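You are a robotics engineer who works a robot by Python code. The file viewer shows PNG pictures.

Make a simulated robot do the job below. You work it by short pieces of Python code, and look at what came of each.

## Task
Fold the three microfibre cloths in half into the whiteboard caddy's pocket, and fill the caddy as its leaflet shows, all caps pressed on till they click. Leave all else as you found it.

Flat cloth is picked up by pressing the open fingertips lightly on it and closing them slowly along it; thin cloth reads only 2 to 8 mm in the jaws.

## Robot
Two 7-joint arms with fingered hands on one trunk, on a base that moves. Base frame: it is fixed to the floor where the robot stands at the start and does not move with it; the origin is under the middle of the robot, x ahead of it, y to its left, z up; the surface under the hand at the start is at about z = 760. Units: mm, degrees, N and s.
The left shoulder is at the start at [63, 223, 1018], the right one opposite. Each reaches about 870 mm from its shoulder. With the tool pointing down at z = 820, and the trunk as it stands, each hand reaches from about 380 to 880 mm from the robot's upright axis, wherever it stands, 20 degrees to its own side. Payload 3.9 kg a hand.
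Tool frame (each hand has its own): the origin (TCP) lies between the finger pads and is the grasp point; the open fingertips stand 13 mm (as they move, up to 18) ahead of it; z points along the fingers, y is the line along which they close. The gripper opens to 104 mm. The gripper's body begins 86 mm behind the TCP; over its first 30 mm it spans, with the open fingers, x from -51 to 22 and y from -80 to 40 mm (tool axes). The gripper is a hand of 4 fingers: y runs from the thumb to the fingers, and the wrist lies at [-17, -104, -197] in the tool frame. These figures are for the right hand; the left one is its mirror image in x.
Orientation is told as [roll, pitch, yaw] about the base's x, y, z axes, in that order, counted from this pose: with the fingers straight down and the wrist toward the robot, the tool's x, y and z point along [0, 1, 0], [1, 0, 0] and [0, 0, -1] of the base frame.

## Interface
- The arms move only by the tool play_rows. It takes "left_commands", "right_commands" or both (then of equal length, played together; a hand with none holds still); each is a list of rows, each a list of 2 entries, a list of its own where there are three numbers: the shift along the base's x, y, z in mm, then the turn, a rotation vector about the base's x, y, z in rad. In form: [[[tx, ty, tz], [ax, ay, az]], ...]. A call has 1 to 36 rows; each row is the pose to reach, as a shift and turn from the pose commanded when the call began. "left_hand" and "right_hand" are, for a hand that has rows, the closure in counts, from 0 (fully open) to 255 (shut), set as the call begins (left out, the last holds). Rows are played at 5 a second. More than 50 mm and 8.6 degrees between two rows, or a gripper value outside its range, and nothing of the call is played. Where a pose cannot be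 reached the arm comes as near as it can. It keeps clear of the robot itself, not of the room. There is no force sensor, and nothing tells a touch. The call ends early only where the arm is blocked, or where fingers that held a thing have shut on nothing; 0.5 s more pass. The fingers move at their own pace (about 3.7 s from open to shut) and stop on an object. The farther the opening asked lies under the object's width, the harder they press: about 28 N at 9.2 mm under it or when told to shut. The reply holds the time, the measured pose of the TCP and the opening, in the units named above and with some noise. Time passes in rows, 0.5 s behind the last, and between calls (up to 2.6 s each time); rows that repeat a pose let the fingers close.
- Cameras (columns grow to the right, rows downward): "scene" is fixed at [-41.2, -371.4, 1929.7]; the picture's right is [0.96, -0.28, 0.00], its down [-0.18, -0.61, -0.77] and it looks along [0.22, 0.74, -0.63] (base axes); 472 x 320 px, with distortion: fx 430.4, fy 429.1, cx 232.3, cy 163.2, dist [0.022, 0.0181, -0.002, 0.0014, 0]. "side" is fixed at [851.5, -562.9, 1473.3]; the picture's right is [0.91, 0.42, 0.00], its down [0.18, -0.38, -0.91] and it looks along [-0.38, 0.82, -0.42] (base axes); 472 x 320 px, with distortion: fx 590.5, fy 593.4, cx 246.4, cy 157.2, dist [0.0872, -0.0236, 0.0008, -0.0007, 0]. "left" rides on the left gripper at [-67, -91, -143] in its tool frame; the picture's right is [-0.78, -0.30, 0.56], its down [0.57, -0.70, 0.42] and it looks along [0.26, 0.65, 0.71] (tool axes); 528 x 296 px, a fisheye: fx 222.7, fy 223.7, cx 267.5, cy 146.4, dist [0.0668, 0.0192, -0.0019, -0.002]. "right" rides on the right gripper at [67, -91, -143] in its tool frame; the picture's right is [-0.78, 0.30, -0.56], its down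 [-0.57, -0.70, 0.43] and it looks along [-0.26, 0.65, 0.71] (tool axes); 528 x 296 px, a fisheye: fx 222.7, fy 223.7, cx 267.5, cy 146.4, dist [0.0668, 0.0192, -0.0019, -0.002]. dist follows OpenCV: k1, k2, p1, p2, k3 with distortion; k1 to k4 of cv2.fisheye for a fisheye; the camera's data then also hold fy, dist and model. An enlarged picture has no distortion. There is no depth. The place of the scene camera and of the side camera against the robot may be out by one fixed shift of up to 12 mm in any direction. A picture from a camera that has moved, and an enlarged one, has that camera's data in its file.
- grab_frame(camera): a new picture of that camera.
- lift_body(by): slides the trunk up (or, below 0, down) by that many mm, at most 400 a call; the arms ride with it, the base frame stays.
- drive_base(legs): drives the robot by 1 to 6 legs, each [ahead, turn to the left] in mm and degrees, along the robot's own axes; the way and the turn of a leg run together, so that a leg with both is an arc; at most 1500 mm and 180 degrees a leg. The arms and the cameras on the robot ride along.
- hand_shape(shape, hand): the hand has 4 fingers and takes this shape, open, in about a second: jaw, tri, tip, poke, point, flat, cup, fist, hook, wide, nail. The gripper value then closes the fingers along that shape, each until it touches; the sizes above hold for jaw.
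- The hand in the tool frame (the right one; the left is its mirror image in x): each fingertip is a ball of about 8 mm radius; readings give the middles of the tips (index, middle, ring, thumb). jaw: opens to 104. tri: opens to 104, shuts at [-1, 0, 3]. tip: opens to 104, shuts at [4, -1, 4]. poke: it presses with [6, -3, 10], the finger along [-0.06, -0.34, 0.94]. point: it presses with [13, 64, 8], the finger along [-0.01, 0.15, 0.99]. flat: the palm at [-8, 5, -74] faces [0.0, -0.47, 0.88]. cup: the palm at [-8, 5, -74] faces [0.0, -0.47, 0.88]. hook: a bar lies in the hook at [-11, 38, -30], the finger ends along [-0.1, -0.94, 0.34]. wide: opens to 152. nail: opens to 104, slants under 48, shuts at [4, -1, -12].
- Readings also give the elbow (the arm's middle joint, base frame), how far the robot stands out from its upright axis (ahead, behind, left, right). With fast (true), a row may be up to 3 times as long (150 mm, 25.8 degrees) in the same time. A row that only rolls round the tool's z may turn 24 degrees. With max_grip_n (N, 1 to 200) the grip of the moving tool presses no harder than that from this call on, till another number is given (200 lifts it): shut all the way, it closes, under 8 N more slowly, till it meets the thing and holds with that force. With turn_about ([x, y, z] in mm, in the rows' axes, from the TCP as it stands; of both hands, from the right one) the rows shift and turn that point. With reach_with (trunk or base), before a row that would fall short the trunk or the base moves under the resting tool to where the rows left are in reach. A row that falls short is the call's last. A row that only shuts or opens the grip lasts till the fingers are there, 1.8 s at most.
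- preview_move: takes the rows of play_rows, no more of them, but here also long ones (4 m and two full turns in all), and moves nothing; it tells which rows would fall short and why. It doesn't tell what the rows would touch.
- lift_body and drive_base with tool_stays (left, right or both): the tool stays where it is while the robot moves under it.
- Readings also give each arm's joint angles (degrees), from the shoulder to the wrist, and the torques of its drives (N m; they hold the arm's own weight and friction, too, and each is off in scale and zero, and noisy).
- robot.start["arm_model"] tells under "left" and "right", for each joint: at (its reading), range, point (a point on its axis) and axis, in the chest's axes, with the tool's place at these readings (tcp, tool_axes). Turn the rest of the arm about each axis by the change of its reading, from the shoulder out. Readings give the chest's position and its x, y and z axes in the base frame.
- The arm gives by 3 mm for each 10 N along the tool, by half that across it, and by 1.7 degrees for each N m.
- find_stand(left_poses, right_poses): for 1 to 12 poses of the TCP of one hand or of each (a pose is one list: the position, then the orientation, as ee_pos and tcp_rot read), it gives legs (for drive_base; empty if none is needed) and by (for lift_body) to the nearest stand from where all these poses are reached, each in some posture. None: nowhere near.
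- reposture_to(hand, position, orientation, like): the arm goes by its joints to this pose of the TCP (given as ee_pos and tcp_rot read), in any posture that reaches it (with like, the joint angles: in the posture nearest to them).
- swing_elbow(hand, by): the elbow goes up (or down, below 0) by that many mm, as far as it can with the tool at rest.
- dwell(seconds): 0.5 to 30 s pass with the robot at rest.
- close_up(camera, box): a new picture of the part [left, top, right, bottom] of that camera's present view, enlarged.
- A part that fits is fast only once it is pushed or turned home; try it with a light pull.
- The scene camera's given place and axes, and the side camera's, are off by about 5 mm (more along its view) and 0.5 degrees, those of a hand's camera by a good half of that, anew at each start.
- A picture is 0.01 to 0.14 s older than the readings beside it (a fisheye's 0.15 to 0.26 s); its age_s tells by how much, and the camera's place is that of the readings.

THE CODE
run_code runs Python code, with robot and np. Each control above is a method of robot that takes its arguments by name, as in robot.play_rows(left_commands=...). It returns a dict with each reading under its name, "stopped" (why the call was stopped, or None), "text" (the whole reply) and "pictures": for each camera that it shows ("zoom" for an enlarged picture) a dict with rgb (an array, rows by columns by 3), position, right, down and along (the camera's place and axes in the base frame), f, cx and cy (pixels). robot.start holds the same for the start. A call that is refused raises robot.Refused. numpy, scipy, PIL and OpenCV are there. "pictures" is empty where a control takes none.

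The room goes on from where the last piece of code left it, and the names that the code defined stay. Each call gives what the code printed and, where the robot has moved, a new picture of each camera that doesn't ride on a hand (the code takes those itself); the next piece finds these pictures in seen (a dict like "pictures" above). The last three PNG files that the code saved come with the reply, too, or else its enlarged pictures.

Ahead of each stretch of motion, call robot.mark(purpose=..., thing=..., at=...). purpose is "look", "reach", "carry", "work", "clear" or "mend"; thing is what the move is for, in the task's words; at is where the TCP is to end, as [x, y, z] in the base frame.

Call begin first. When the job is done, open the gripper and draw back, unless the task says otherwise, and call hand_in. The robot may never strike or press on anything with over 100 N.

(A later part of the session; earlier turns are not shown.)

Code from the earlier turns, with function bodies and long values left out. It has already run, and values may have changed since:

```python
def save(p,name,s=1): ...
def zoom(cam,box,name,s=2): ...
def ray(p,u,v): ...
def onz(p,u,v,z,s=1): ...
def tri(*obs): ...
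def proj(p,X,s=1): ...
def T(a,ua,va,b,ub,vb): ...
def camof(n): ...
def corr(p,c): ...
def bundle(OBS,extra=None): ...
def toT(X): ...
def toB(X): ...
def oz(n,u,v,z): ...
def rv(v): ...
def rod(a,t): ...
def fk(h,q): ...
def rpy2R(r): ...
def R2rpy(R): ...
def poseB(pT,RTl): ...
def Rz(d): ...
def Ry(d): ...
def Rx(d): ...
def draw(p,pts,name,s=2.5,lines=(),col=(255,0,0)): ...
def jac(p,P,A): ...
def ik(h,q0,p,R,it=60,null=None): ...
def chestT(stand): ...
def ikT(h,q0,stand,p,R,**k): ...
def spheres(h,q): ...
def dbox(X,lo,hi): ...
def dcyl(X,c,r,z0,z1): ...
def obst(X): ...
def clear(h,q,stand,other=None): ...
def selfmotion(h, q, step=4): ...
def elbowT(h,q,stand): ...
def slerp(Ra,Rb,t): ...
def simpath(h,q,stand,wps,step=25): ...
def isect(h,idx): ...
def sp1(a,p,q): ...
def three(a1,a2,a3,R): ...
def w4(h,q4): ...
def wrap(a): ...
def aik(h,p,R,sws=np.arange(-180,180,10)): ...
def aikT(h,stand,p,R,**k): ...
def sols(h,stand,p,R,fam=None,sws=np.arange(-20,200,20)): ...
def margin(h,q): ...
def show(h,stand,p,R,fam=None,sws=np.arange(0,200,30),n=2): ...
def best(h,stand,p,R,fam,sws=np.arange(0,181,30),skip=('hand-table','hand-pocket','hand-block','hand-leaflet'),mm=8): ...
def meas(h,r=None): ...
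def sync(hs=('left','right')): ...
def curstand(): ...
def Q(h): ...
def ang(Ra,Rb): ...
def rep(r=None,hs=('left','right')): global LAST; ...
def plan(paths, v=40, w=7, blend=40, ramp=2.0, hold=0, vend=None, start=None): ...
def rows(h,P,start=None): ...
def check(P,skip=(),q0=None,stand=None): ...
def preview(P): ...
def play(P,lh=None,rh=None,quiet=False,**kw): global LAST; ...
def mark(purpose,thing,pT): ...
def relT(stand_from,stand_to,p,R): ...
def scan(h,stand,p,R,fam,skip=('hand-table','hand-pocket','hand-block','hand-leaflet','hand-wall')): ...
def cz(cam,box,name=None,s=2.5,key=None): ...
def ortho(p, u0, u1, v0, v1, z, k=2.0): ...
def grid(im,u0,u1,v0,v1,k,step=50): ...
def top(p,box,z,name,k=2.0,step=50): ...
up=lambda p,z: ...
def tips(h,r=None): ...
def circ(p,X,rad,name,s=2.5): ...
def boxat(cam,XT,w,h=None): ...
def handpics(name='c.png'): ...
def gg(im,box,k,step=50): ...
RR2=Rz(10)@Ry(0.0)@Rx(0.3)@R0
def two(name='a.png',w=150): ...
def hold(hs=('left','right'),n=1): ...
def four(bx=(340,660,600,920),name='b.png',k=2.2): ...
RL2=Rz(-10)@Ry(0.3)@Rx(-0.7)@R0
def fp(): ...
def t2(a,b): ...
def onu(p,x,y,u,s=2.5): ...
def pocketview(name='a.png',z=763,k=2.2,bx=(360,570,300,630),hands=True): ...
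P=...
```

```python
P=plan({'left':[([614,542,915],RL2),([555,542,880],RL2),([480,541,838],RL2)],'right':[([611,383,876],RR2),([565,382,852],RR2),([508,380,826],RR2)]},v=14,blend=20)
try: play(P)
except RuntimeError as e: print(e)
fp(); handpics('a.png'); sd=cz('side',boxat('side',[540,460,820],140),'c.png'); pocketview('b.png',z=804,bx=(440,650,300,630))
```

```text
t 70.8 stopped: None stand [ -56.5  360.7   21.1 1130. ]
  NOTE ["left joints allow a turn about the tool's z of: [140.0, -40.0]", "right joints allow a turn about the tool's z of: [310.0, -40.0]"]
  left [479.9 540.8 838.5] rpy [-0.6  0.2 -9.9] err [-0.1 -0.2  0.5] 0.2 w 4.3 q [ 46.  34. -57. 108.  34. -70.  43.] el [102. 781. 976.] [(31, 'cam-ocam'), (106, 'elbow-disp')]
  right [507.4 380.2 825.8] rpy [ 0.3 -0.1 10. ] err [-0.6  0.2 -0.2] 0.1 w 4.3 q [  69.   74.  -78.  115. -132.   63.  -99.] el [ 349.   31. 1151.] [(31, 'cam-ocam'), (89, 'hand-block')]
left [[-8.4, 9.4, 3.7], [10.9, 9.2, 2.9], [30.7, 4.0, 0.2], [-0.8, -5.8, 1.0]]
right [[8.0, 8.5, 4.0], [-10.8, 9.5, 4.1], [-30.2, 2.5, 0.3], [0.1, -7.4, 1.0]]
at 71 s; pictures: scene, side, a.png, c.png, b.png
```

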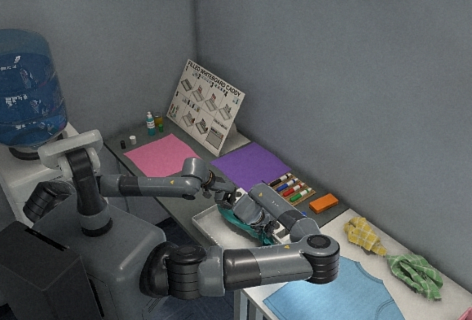

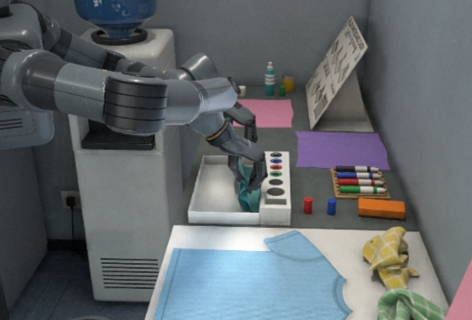

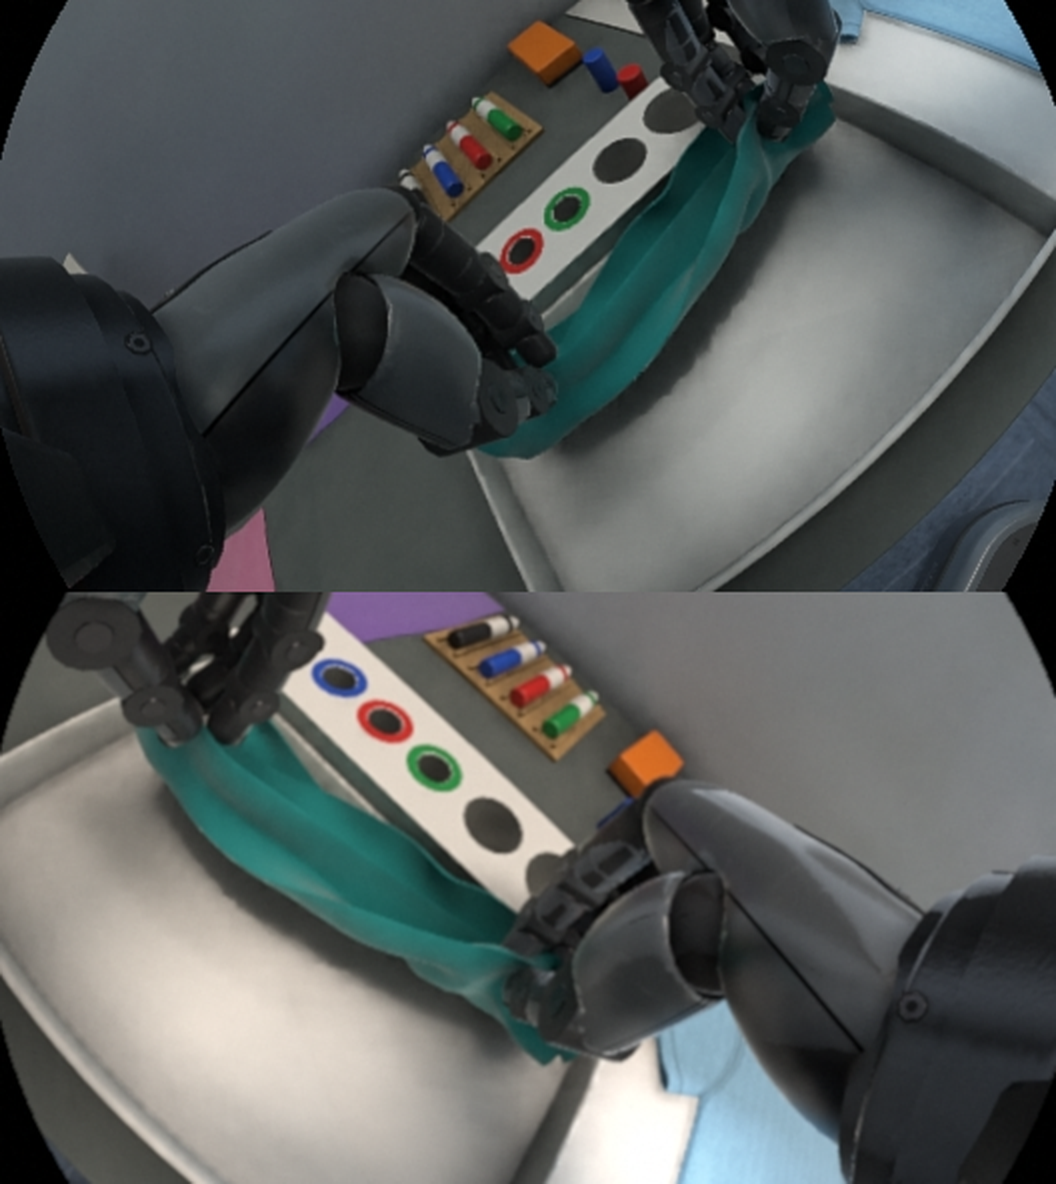

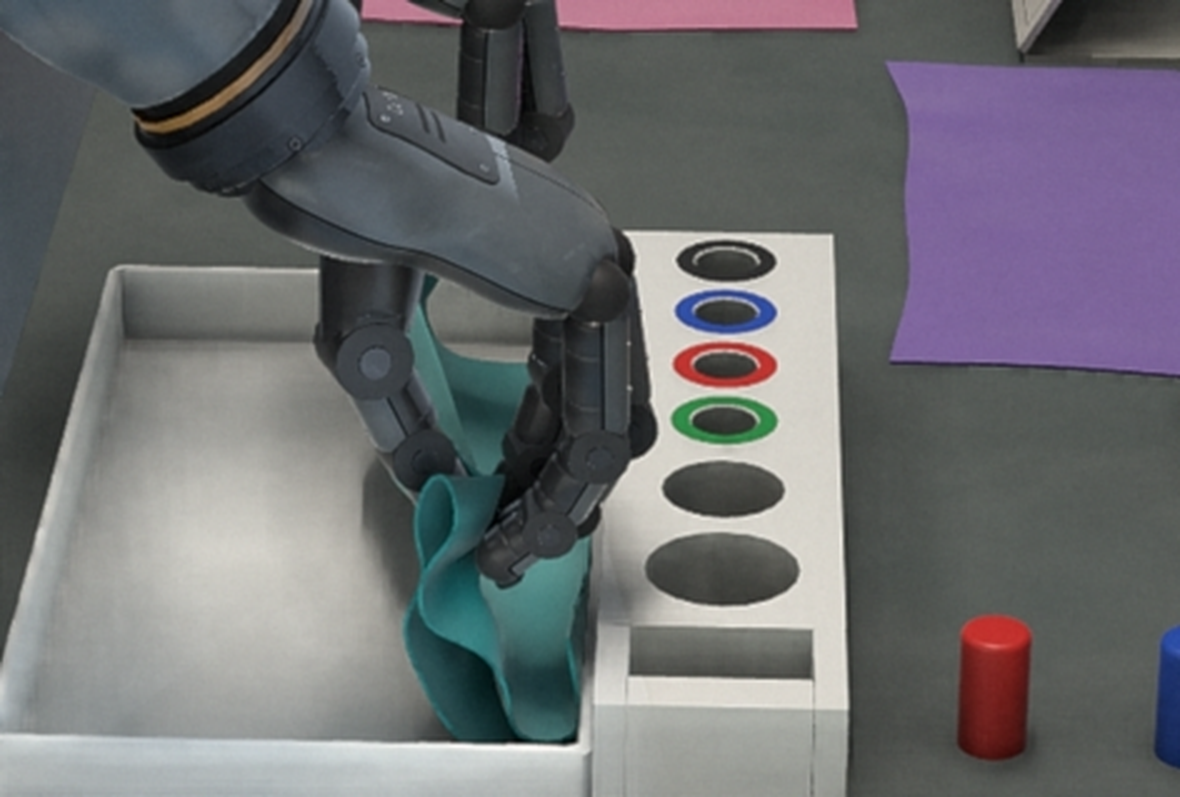

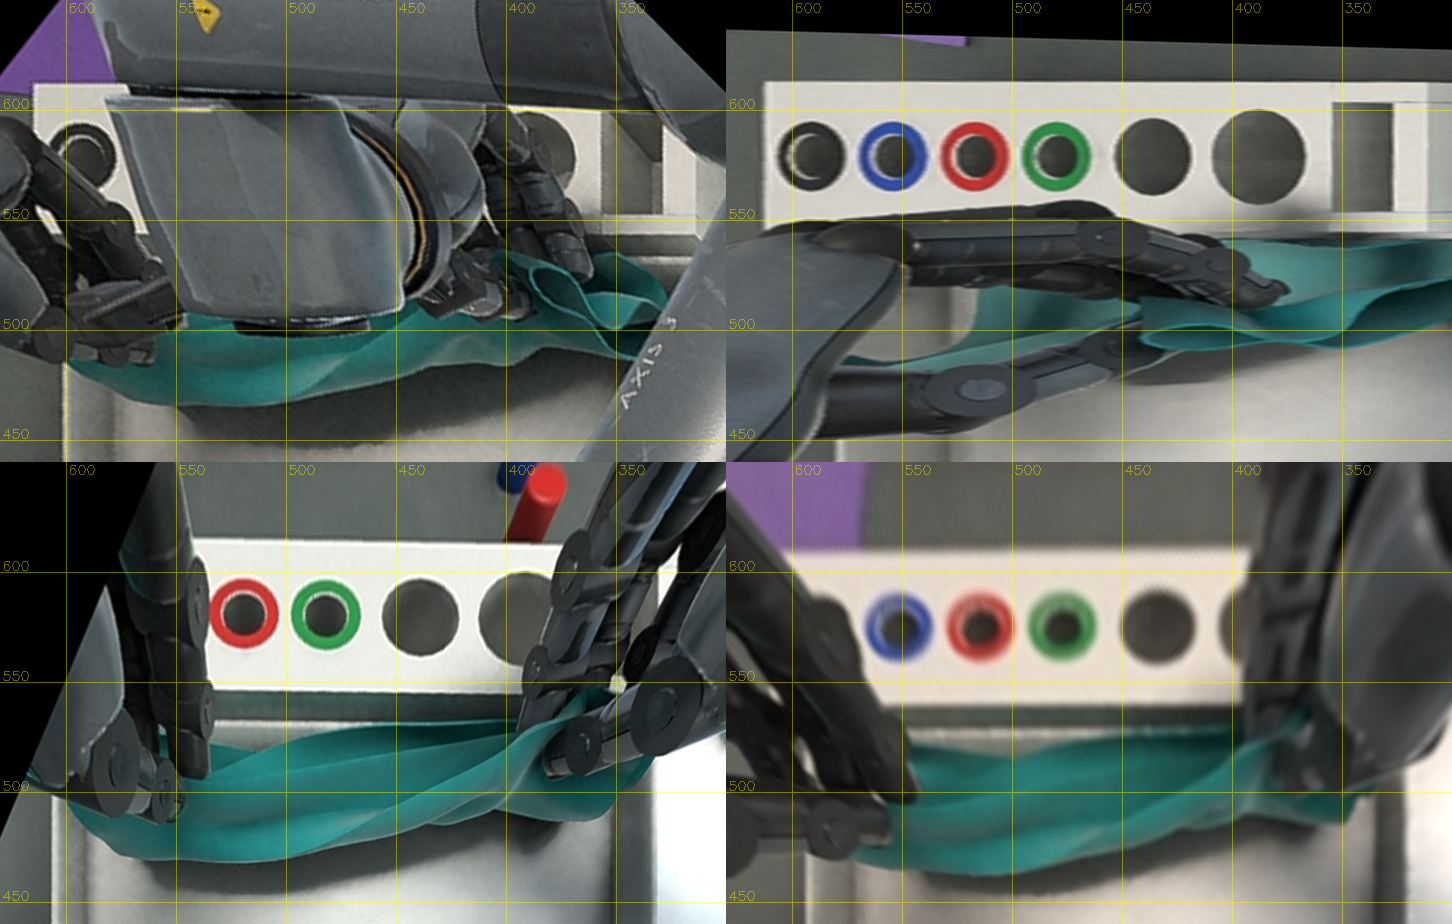

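```python
P=plan({'left':[([445,541,810],RL2),([410,541,789],RL2)],'right':[([474,380,800],RR2),([438,380,782],RR2)]},v=12,blend=20)
try: play(P)
except RuntimeError as e: print(e)
fp(); pocketview(); sd=cz('side',boxat('side',[465,460,790],130),'c.png')
```

```text
t 73.4 stopped: None stand [ -56.7  360.7   21.1 1130.2]
  NOTE ["left joints allow a turn about the tool's z of: [220.0, -40.0]", "right joints allow a turn about the tool's z of: [300.0, -40.0]"]
  left [409.6 539.7 789.3] rpy [-0.8  0.2 -9.9] err [-0.4 -1.3  0.3] 0.2 w 3.8 q [ 35.  41. -61. 119.  24. -67.  47.] el [ 42. 799. 952.] [(31, 'cam-ocam'), (63, 'hand-pocket')]
  right [437.9 380.4 782.5] rpy [ 0.3 -0.2 10. ] err [-0.1  0.4  0.5] 0.2 w 4.3 q [  63.   72.  -81.  124. -143.   69.  -87.] el [ 351.   34. 1127.] [(31, 'cam-ocam'), (56, 'hand-pocket')]
left [[-8.4, 9.4, 3.7], [10.9, 9.2, 2.9], [30.7, 4.0, 0.2], [-0.8, -5.8, 1.0]]
right [[7.3, 9.6, 3.9], [-10.8, 9.5, 4.1], [-30.2, 2.5, 0.3], [0.1, -7.4, 1.0]]
at 73 s; pictures: scene, side, a.png, c.png
```

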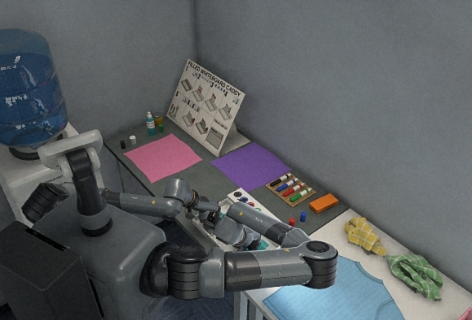

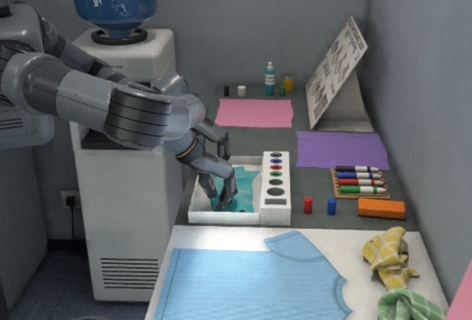

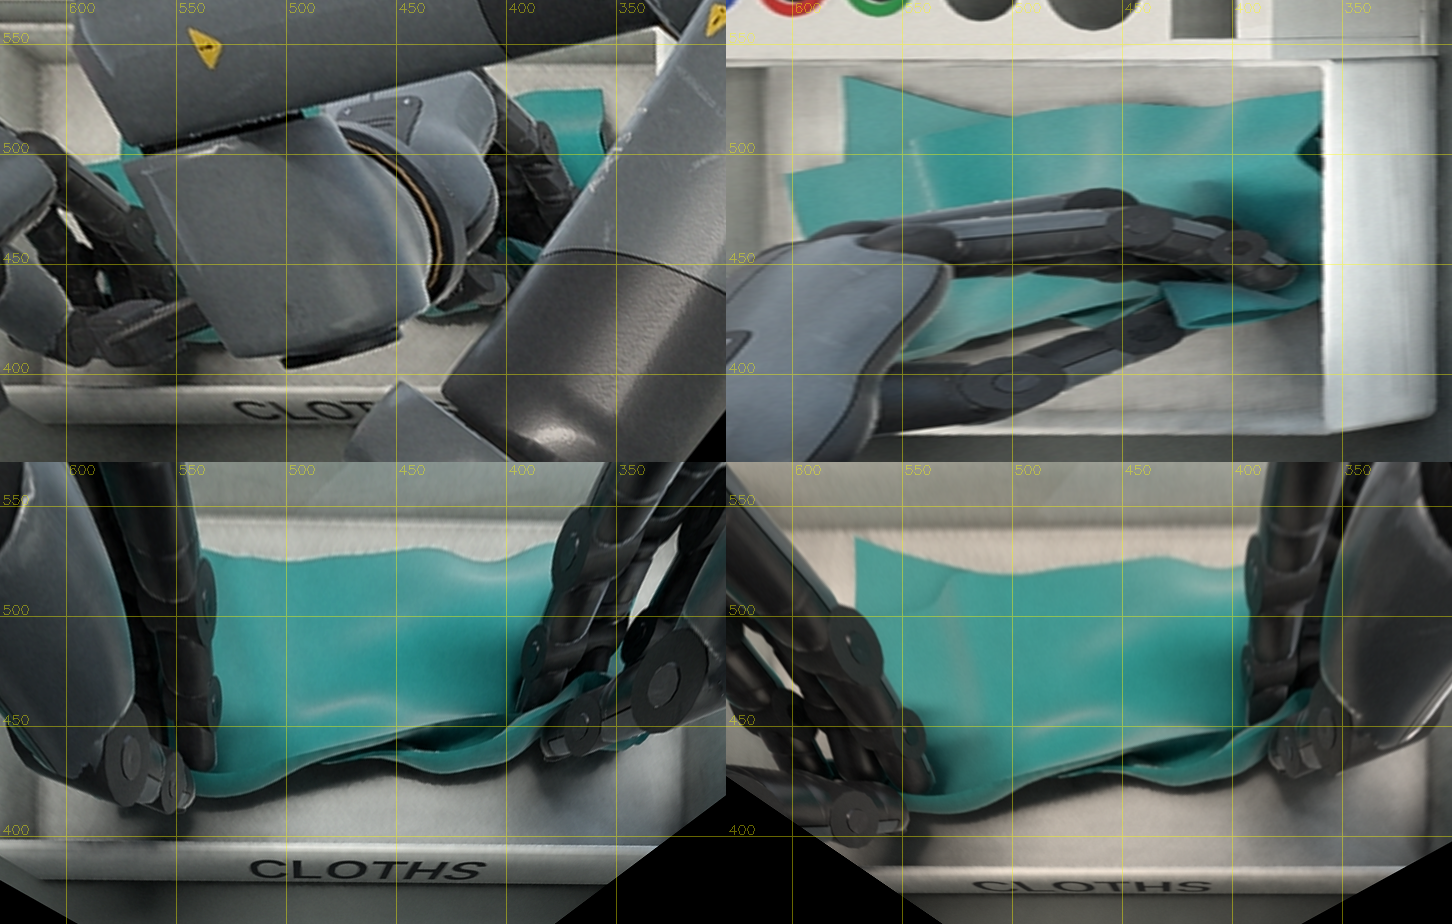

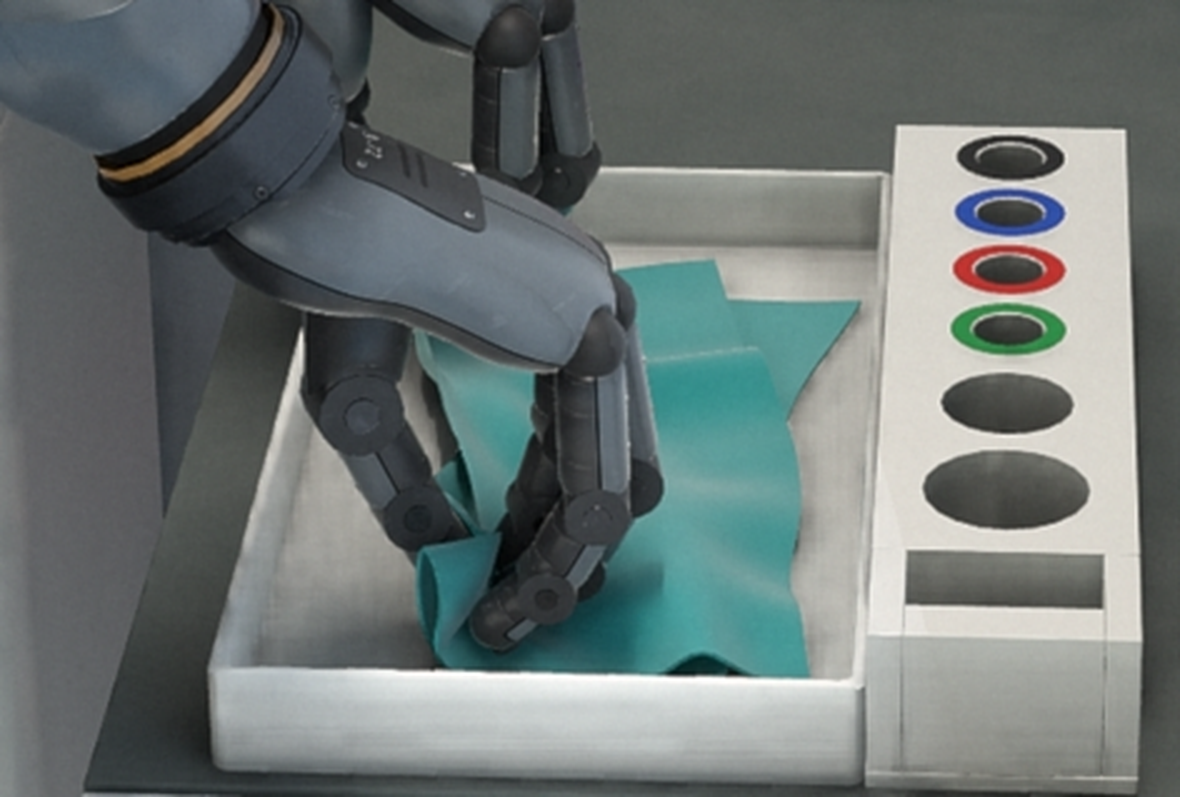

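```python
mark('mend','teal microfibre cloth',[441,541,781])
P=plan({'left':[([470,541,870],RL2),([530,542,945],RL2),([616,542,955],RL2),([612,542,912],RL2,14),([562,542,870],RL2,14),([505,542,828],RL2,14)],
        'right':[([480,381,845],RR2),([528,383,908],RR2),([613,383,917],RR2),([610,383,876],RR2,14),([565,381,852],RR2,14),([508,379,824],RR2,14)]},v=24,blend=[35,35,15,20,20])
check(P)
try: play(P)
except RuntimeError as e: print(e)
P=plan({'left':[([472,543,801],RL2),([447,543,783],RL2)],'right':[([472,378,800],RR2),([441,378,782],RR2)]},v=12,blend=20)
try: play(P)
except RuntimeError as e: print(e)
fp(); pocketview(); sd=cz('side',boxat('side',[465,460,790],130),'c.png')
```

```text
sim left rows 26 err 0.0 margin 26 q [ 48.  32. -58. 101.  35. -67.  41.] el [116. 771. 980.] [(28, 'cam-ocam', 20), (70, 'hand-pocket', 0), (88, 'elbow-disp', 0), (90, 'hand-block', 25)]
  sim right rows 26 err 0.0 margin 20 q [  68.   74.  -78.  114. -132.   63. -100.] el [ 349.   30. 1150.] [(28, 'cam-ocam', 20), (61, 'hand-pocket', 0), (86, 'hand-block', 25), (90, 'hand-table', 0)]
t 79.0 stopped: None stand [ -56.7  360.7   21.1 1130.5]
  NOTE ["left joints allow a turn about the tool's z of: [110.0, -40.0]", "right joints allow a turn about the tool's z of: [310.0, -40.0]"]
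  left [504.3 541.5 828.4] rpy [ -0.9   0.2 -10. ] err [-0.7 -0.5  0.4] 0.2 w 3.8 q [ 48.  32. -57. 101.  35. -67.  41.] el [115. 771. 979.] [(28, 'cam-ocam'), (91, 'hand-block')]
  right [507.9 378.7 824.5] rpy [ 0.2 -0.1  9.9] err [-0.1 -0.3  0.5] 0.2 w 4.3 q [  68.   74.  -78.  115. -132.   63. -100.] el [ 349.   31. 1150.] [(28, 'cam-ocam'), (87, 'hand-block')]
t 81.1 stopped: None stand [ -56.7  360.7   21.1 1130.5]
  NOTE ["left joints allow a turn about the tool's z of: [200.0, -40.0]", "right joints allow a turn about the tool's z of: [330.0, -40.0]"]
  left [446.6 541.9 784.1] rpy [ -1.1   0.1 -10.1] err [-0.4 -1.1  1.1] 0.5 w 3.8 q [ 38.  36. -60. 110.  27. -65.  44.] el [ 66. 785. 952.] [(30, 'cam-ocam'), (57, 'hand-pocket')]
  right [441.5 378.6 782.8] rpy [ 0.4 -0.3 10. ] err [0.5 0.6 0.8] 0.3 w 4.6 q [  63.   72.  -80.  124. -143.   68.  -88.] el [ 350.   32. 1127.] [(30, 'cam-ocam'), (56, 'hand-pocket')]
left [[-8.4, 9.4, 3.7], [10.9, 9.2, 2.9], [30.7, 4.0, 0.2], [-0.8, -5.8, 1.0]]
right [[7.5, 10.6, 4.6], [-10.8, 9.5, 4.1], [-30.2, 2.5, 0.3], [0.7, -7.3, 0.4]]
at 81 s; pictures: scene, side, a.png, c.png
```

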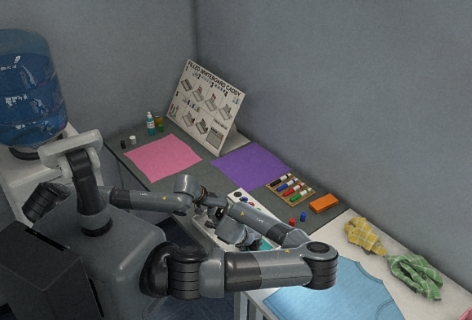

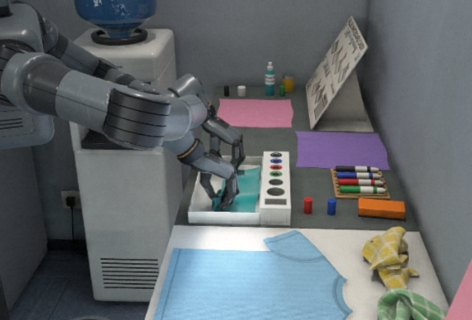

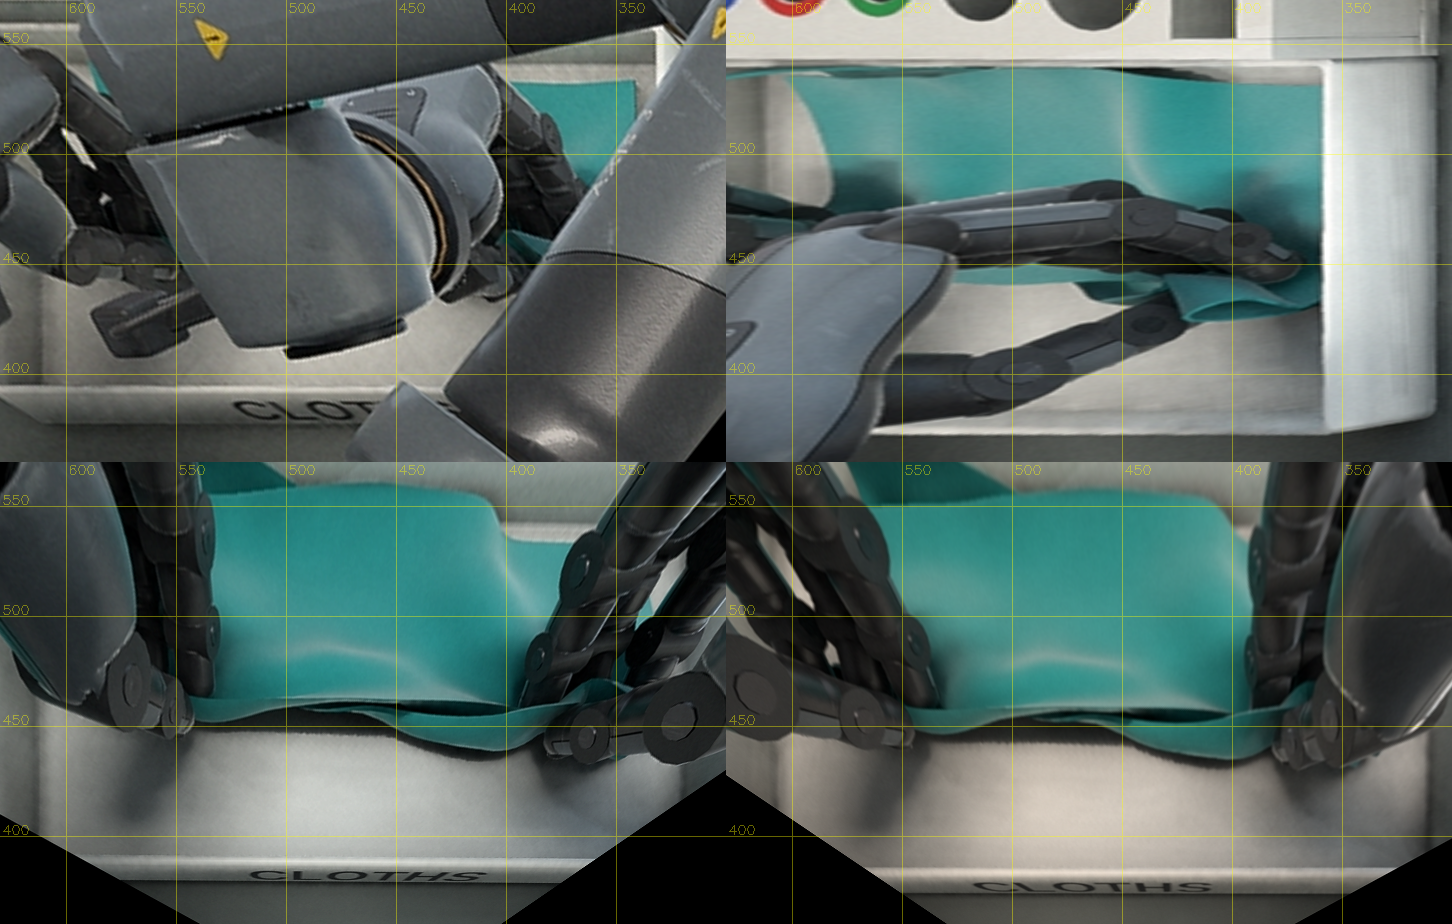

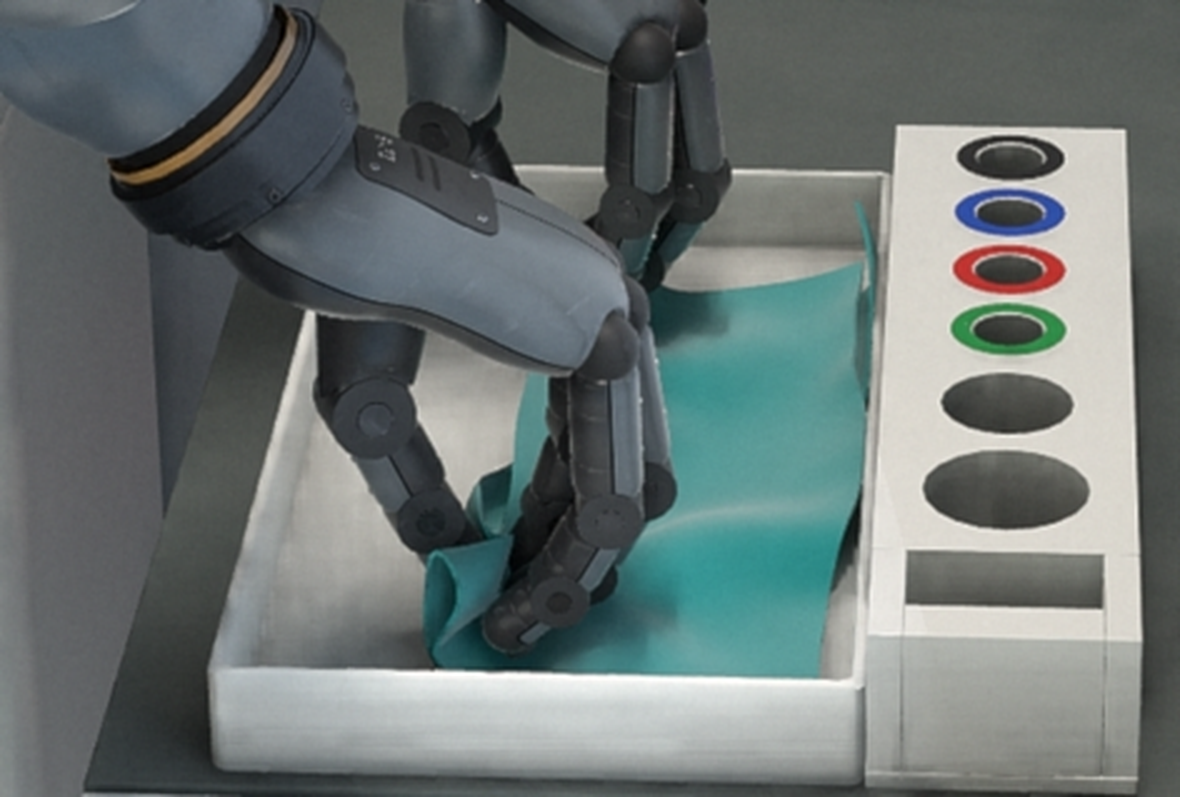

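```python
P=plan({'left':[([490,541,845],RL2),([535,539,880],RL2),([553,538,889],RL2)],'right':[([470,380,812],RR2),([505,382,832],RR2),([520,383,838],RR2)]},v=14,blend=20)
try: play(P)
except RuntimeError as e: print(e)
fp(); handpics('a.png'); sd=cz('side',boxat('side',[505,480,820],120),'c.png'); sc=cz('scene',boxat('scene',[515,540,810],80),'b.png')
```

```text
t 84.2 stopped: None stand [ -56.8  361.    21.1 1130.3]
  NOTE ["left joints allow a turn about the tool's z of: [90.0, -70.0]", "right joints allow a turn about the tool's z of: [50.0, -40.0]"]
  left [552.1 536.9 888. ] rpy [ -0.9   0.4 -10. ] err [-0.9 -1.1 -1. ] 0.2 w 3.8 q [ 58.  27. -54.  92.  42. -70.  37.] el [ 158.  750. 1014.] [(45, 'cam-ocam'), (138, 'elbow-disp')]
  right [520.2 383.9 839.4] rpy [ 0.3 -0.2  9.9] err [0.2 0.9 1.4] 0.2 w 4.9 q [  69.   74.  -76.  112. -129.   64. -102.] el [ 351.   33. 1153.] [(45, 'cam-ocam'), (99, 'hand-block')]
left [[-8.4, 9.4, 3.7], [10.9, 9.2, 2.9], [30.7, 4.0, 0.2], [-0.8, -5.8, 1.0]]
right [[7.5, 10.6, 4.6], [-10.8, 9.5, 4.1], [-30.2, 2.5, 0.3], [0.0, -6.4, 1.3]]
at 84 s; pictures: scene, side, a.png, c.png, b.png
```

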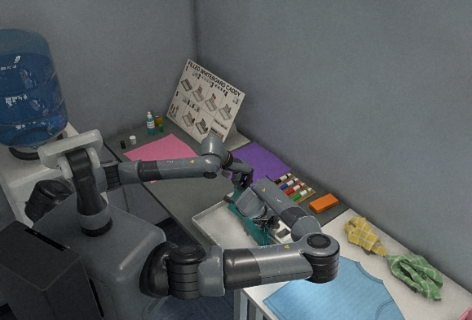

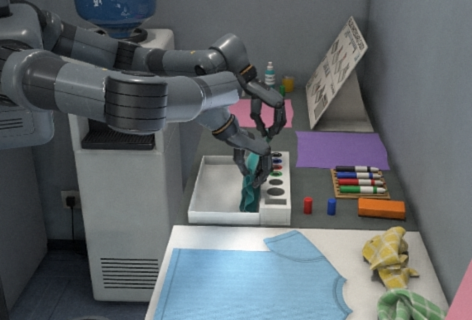

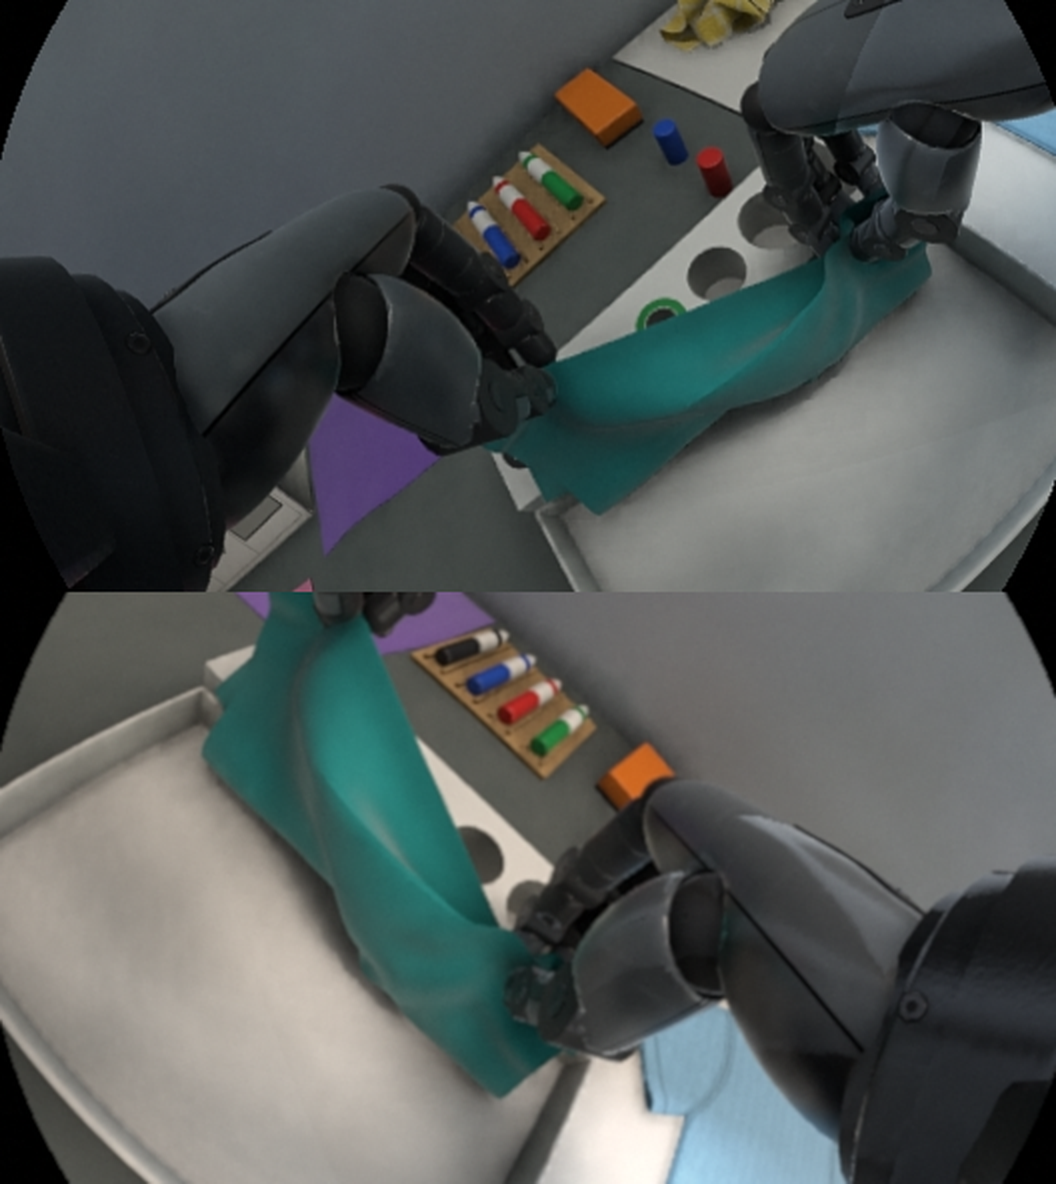

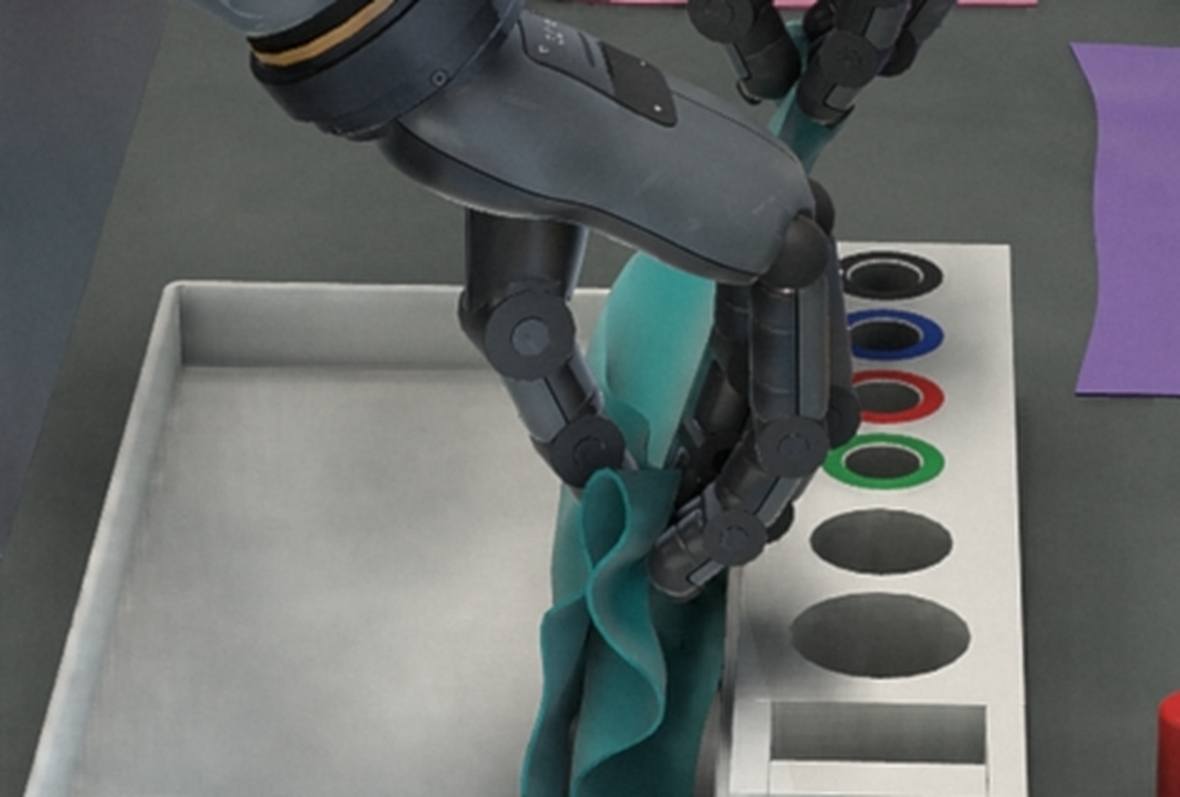

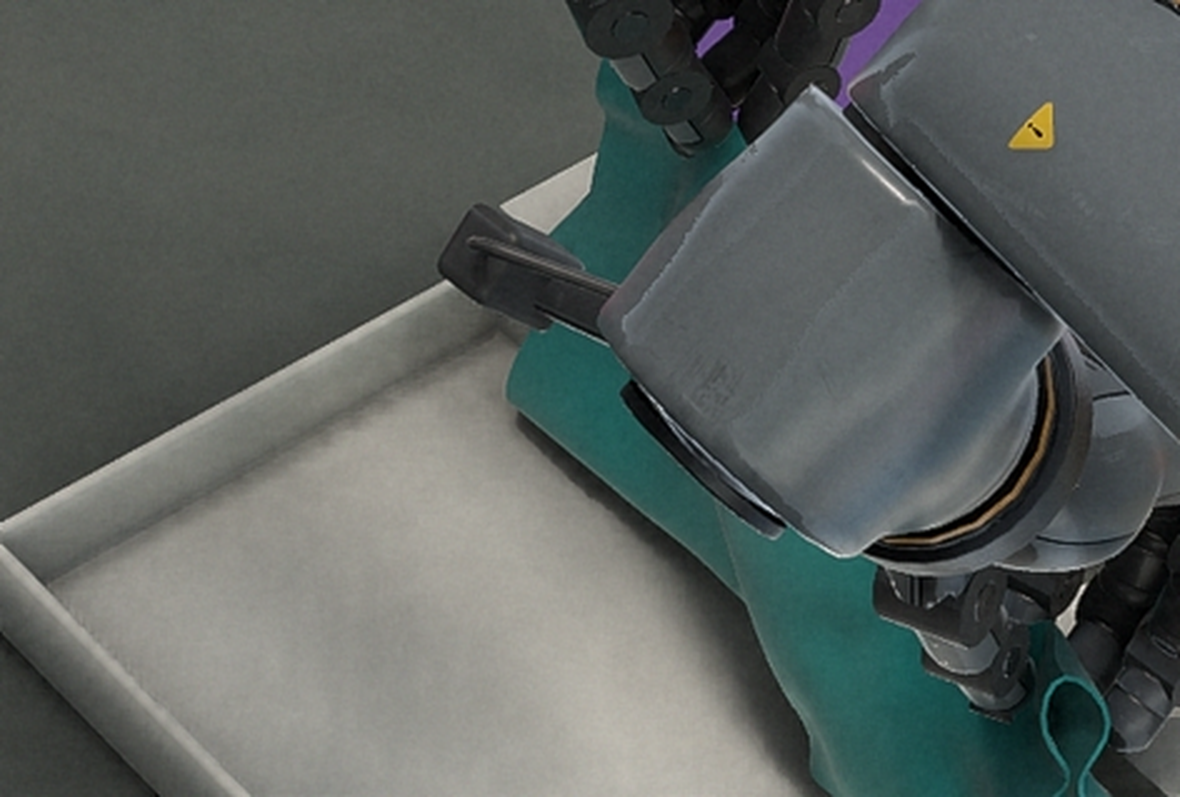

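```python
P=plan({'left':[([542,539,860],RL2),([508,541,828],RL2),([472,542,801],RL2),([442,542,783],RL2)],'right':[([515,381,831],RR2),([495,379,816],RR2),([466,378,797],RR2),([438,378,782],RR2)]},v=12,blend=20)
try: play(P)
except RuntimeError as e: print(e)
fp(); pocketview(); sd=cz('side',boxat('side',[465,460,790],130),'c.png')
```

```text
t 87.5 stopped: None stand [ -56.7  360.7   21.1 1130.4]
  NOTE ["left joints allow a turn about the tool's z of: [210.0, -40.0]", "right joints allow a turn about the tool's z of: [330.0, -40.0]"]
  left [441.4 541.  783.9] rpy [ -0.8   0.3 -10. ] err [-0.6 -1.   0.9] 0.1 w 3.8 q [ 38.  37. -60. 111.  27. -65.  45.] el [ 64. 788. 954.] [(29, 'cam-ocam'), (57, 'hand-pocket')]
  right [438.2 378.  783.1] rpy [ 0.3 -0.3  9.9] err [ 0.2 -0.   1.1] 0.3 w 4.9 q [  63.   72.  -81.  125. -143.   69.  -87.] el [ 351.   32. 1129.] [(29, 'cam-ocam'), (56, 'hand-pocket')]
left [[-8.4, 9.4, 3.7], [10.9, 9.2, 2.9], [30.7, 4.0, 0.2], [-0.8, -5.8, 1.0]]
right [[7.5, 10.6, 4.6], [-10.8, 9.5, 4.1], [-30.2, 2.5, 0.3], [0.0, -6.4, 1.3]]
at 88 s; pictures: scene, side, a.png, c.png
```

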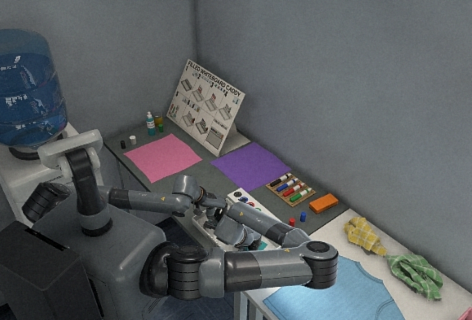

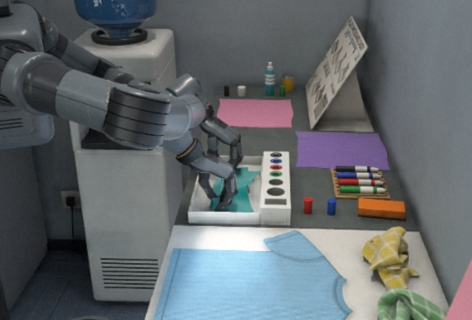

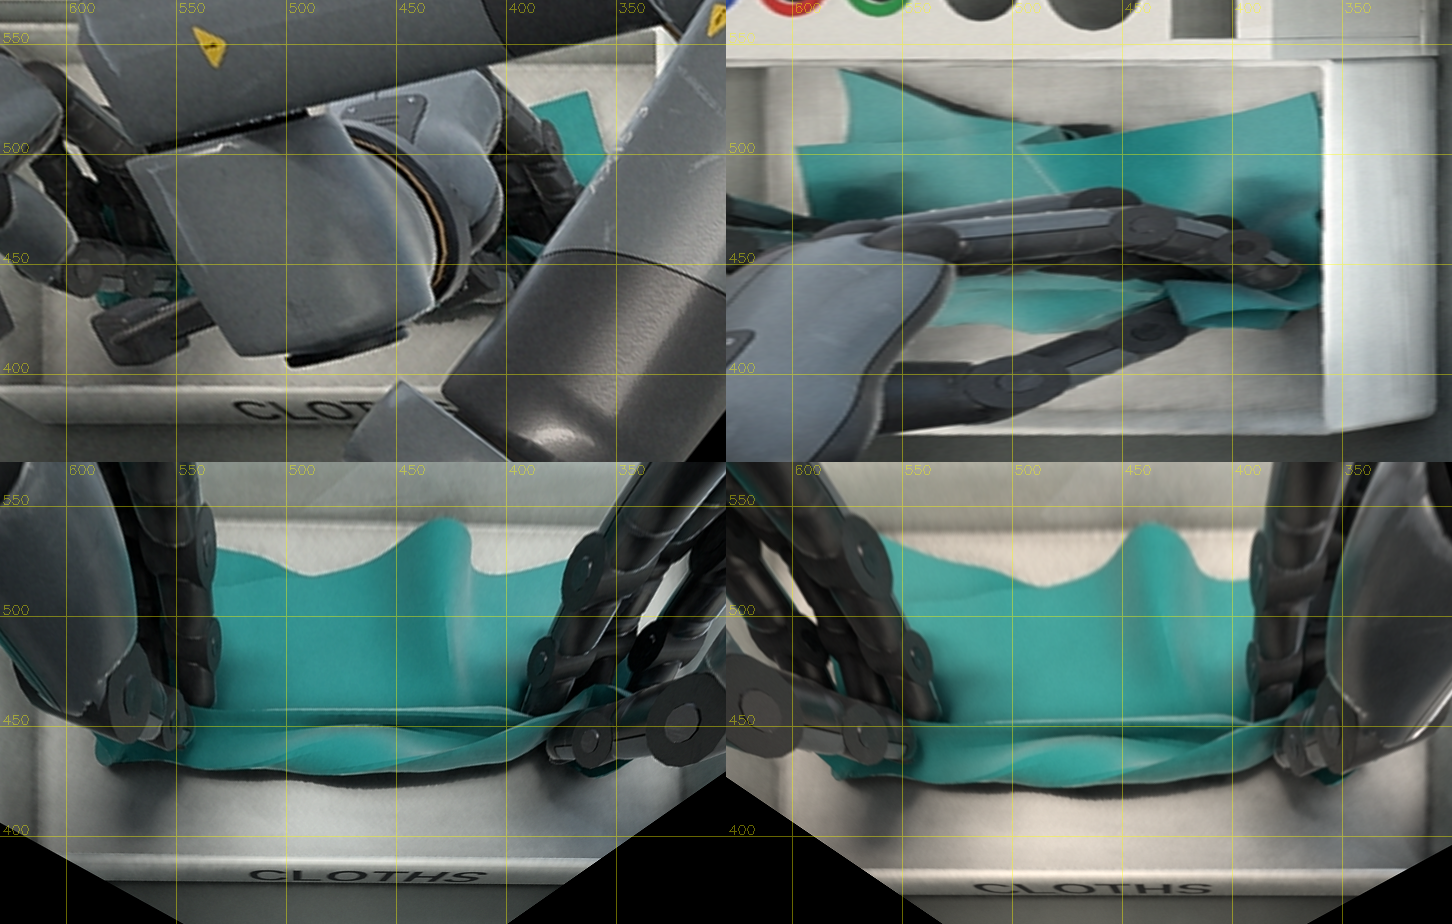

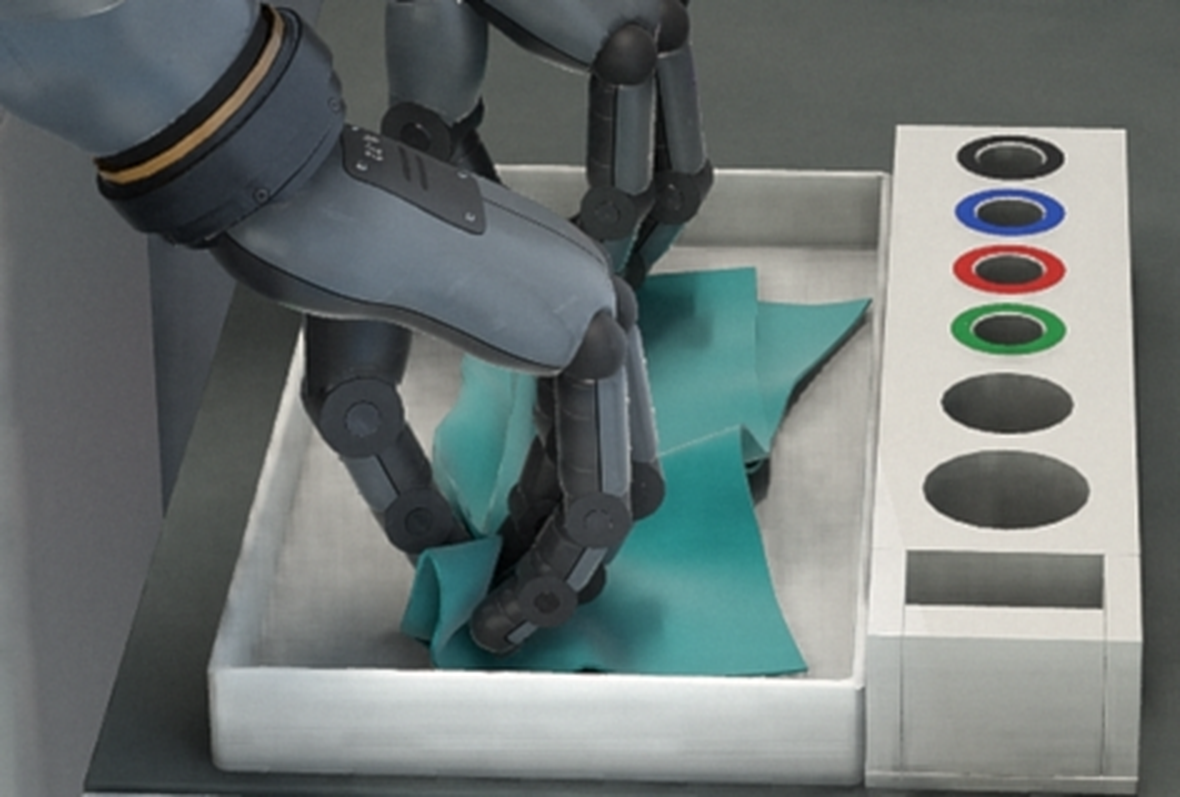

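```python
P=plan({'left':[([480,541,870],RL2),([530,542,945],RL2),([616,542,955],RL2),([612,542,912],RL2,14),([562,542,870],RL2,14),([505,542,828],RL2,14),([472,543,801],RL2,12),([441,543,783],RL2,12)],
        'right':[([480,381,845],RR2),([528,383,908],RR2),([613,383,917],RR2),([610,383,876],RR2,14),([565,381,852],RR2,14),([508,379,824],RR2,14),([472,378,800],RR2,12),([437,378,782],RR2,12)]},v=24,blend=[35,35,15,20,20,20,20])
print(len(P['left']))
try: play(P)
except RuntimeError as e: print(e)
fp(); pocketview(); sd=cz('side',boxat('side',[465,460,790],130),'c.png')
```

```text
33
t 94.6 stopped: None stand [ -56.7  360.7   21.1 1130.9]
  NOTE ["left joints allow a turn about the tool's z of: [210.0, -40.0]", "right joints allow a turn about the tool's z of: [300.0, -40.0]"]
  left [440.8 541.4 783.1] rpy [ -0.8   0.1 -10.1] err [-0.2 -1.6  0.1] 0.2 w 3.8 q [ 38.  37. -60. 112.  26. -65.  45.] el [ 62. 789. 954.] [(28, 'cam-ocam'), (56, 'hand-pocket')]
  right [436.7 378.5 782.6] rpy [ 0.3 -0.2 10. ] err [-0.3  0.5  0.6] 0.2 w 4.9 q [  63.   72.  -80.  125. -143.   69.  -87.] el [ 349.   31. 1126.] [(28, 'cam-ocam'), (56, 'hand-pocket')]
left [[-8.4, 9.4, 3.7], [10.9, 9.2, 2.9], [30.7, 4.0, 0.2], [-0.8, -5.8, 1.0]]
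right [[7.5, 10.6, 4.6], [-10.8, 9.5, 4.1], [-30.2, 2.5, 0.3], [0.0, -6.4, 1.3]]
at 95 s; pictures: scene, side, a.png, c.png
```

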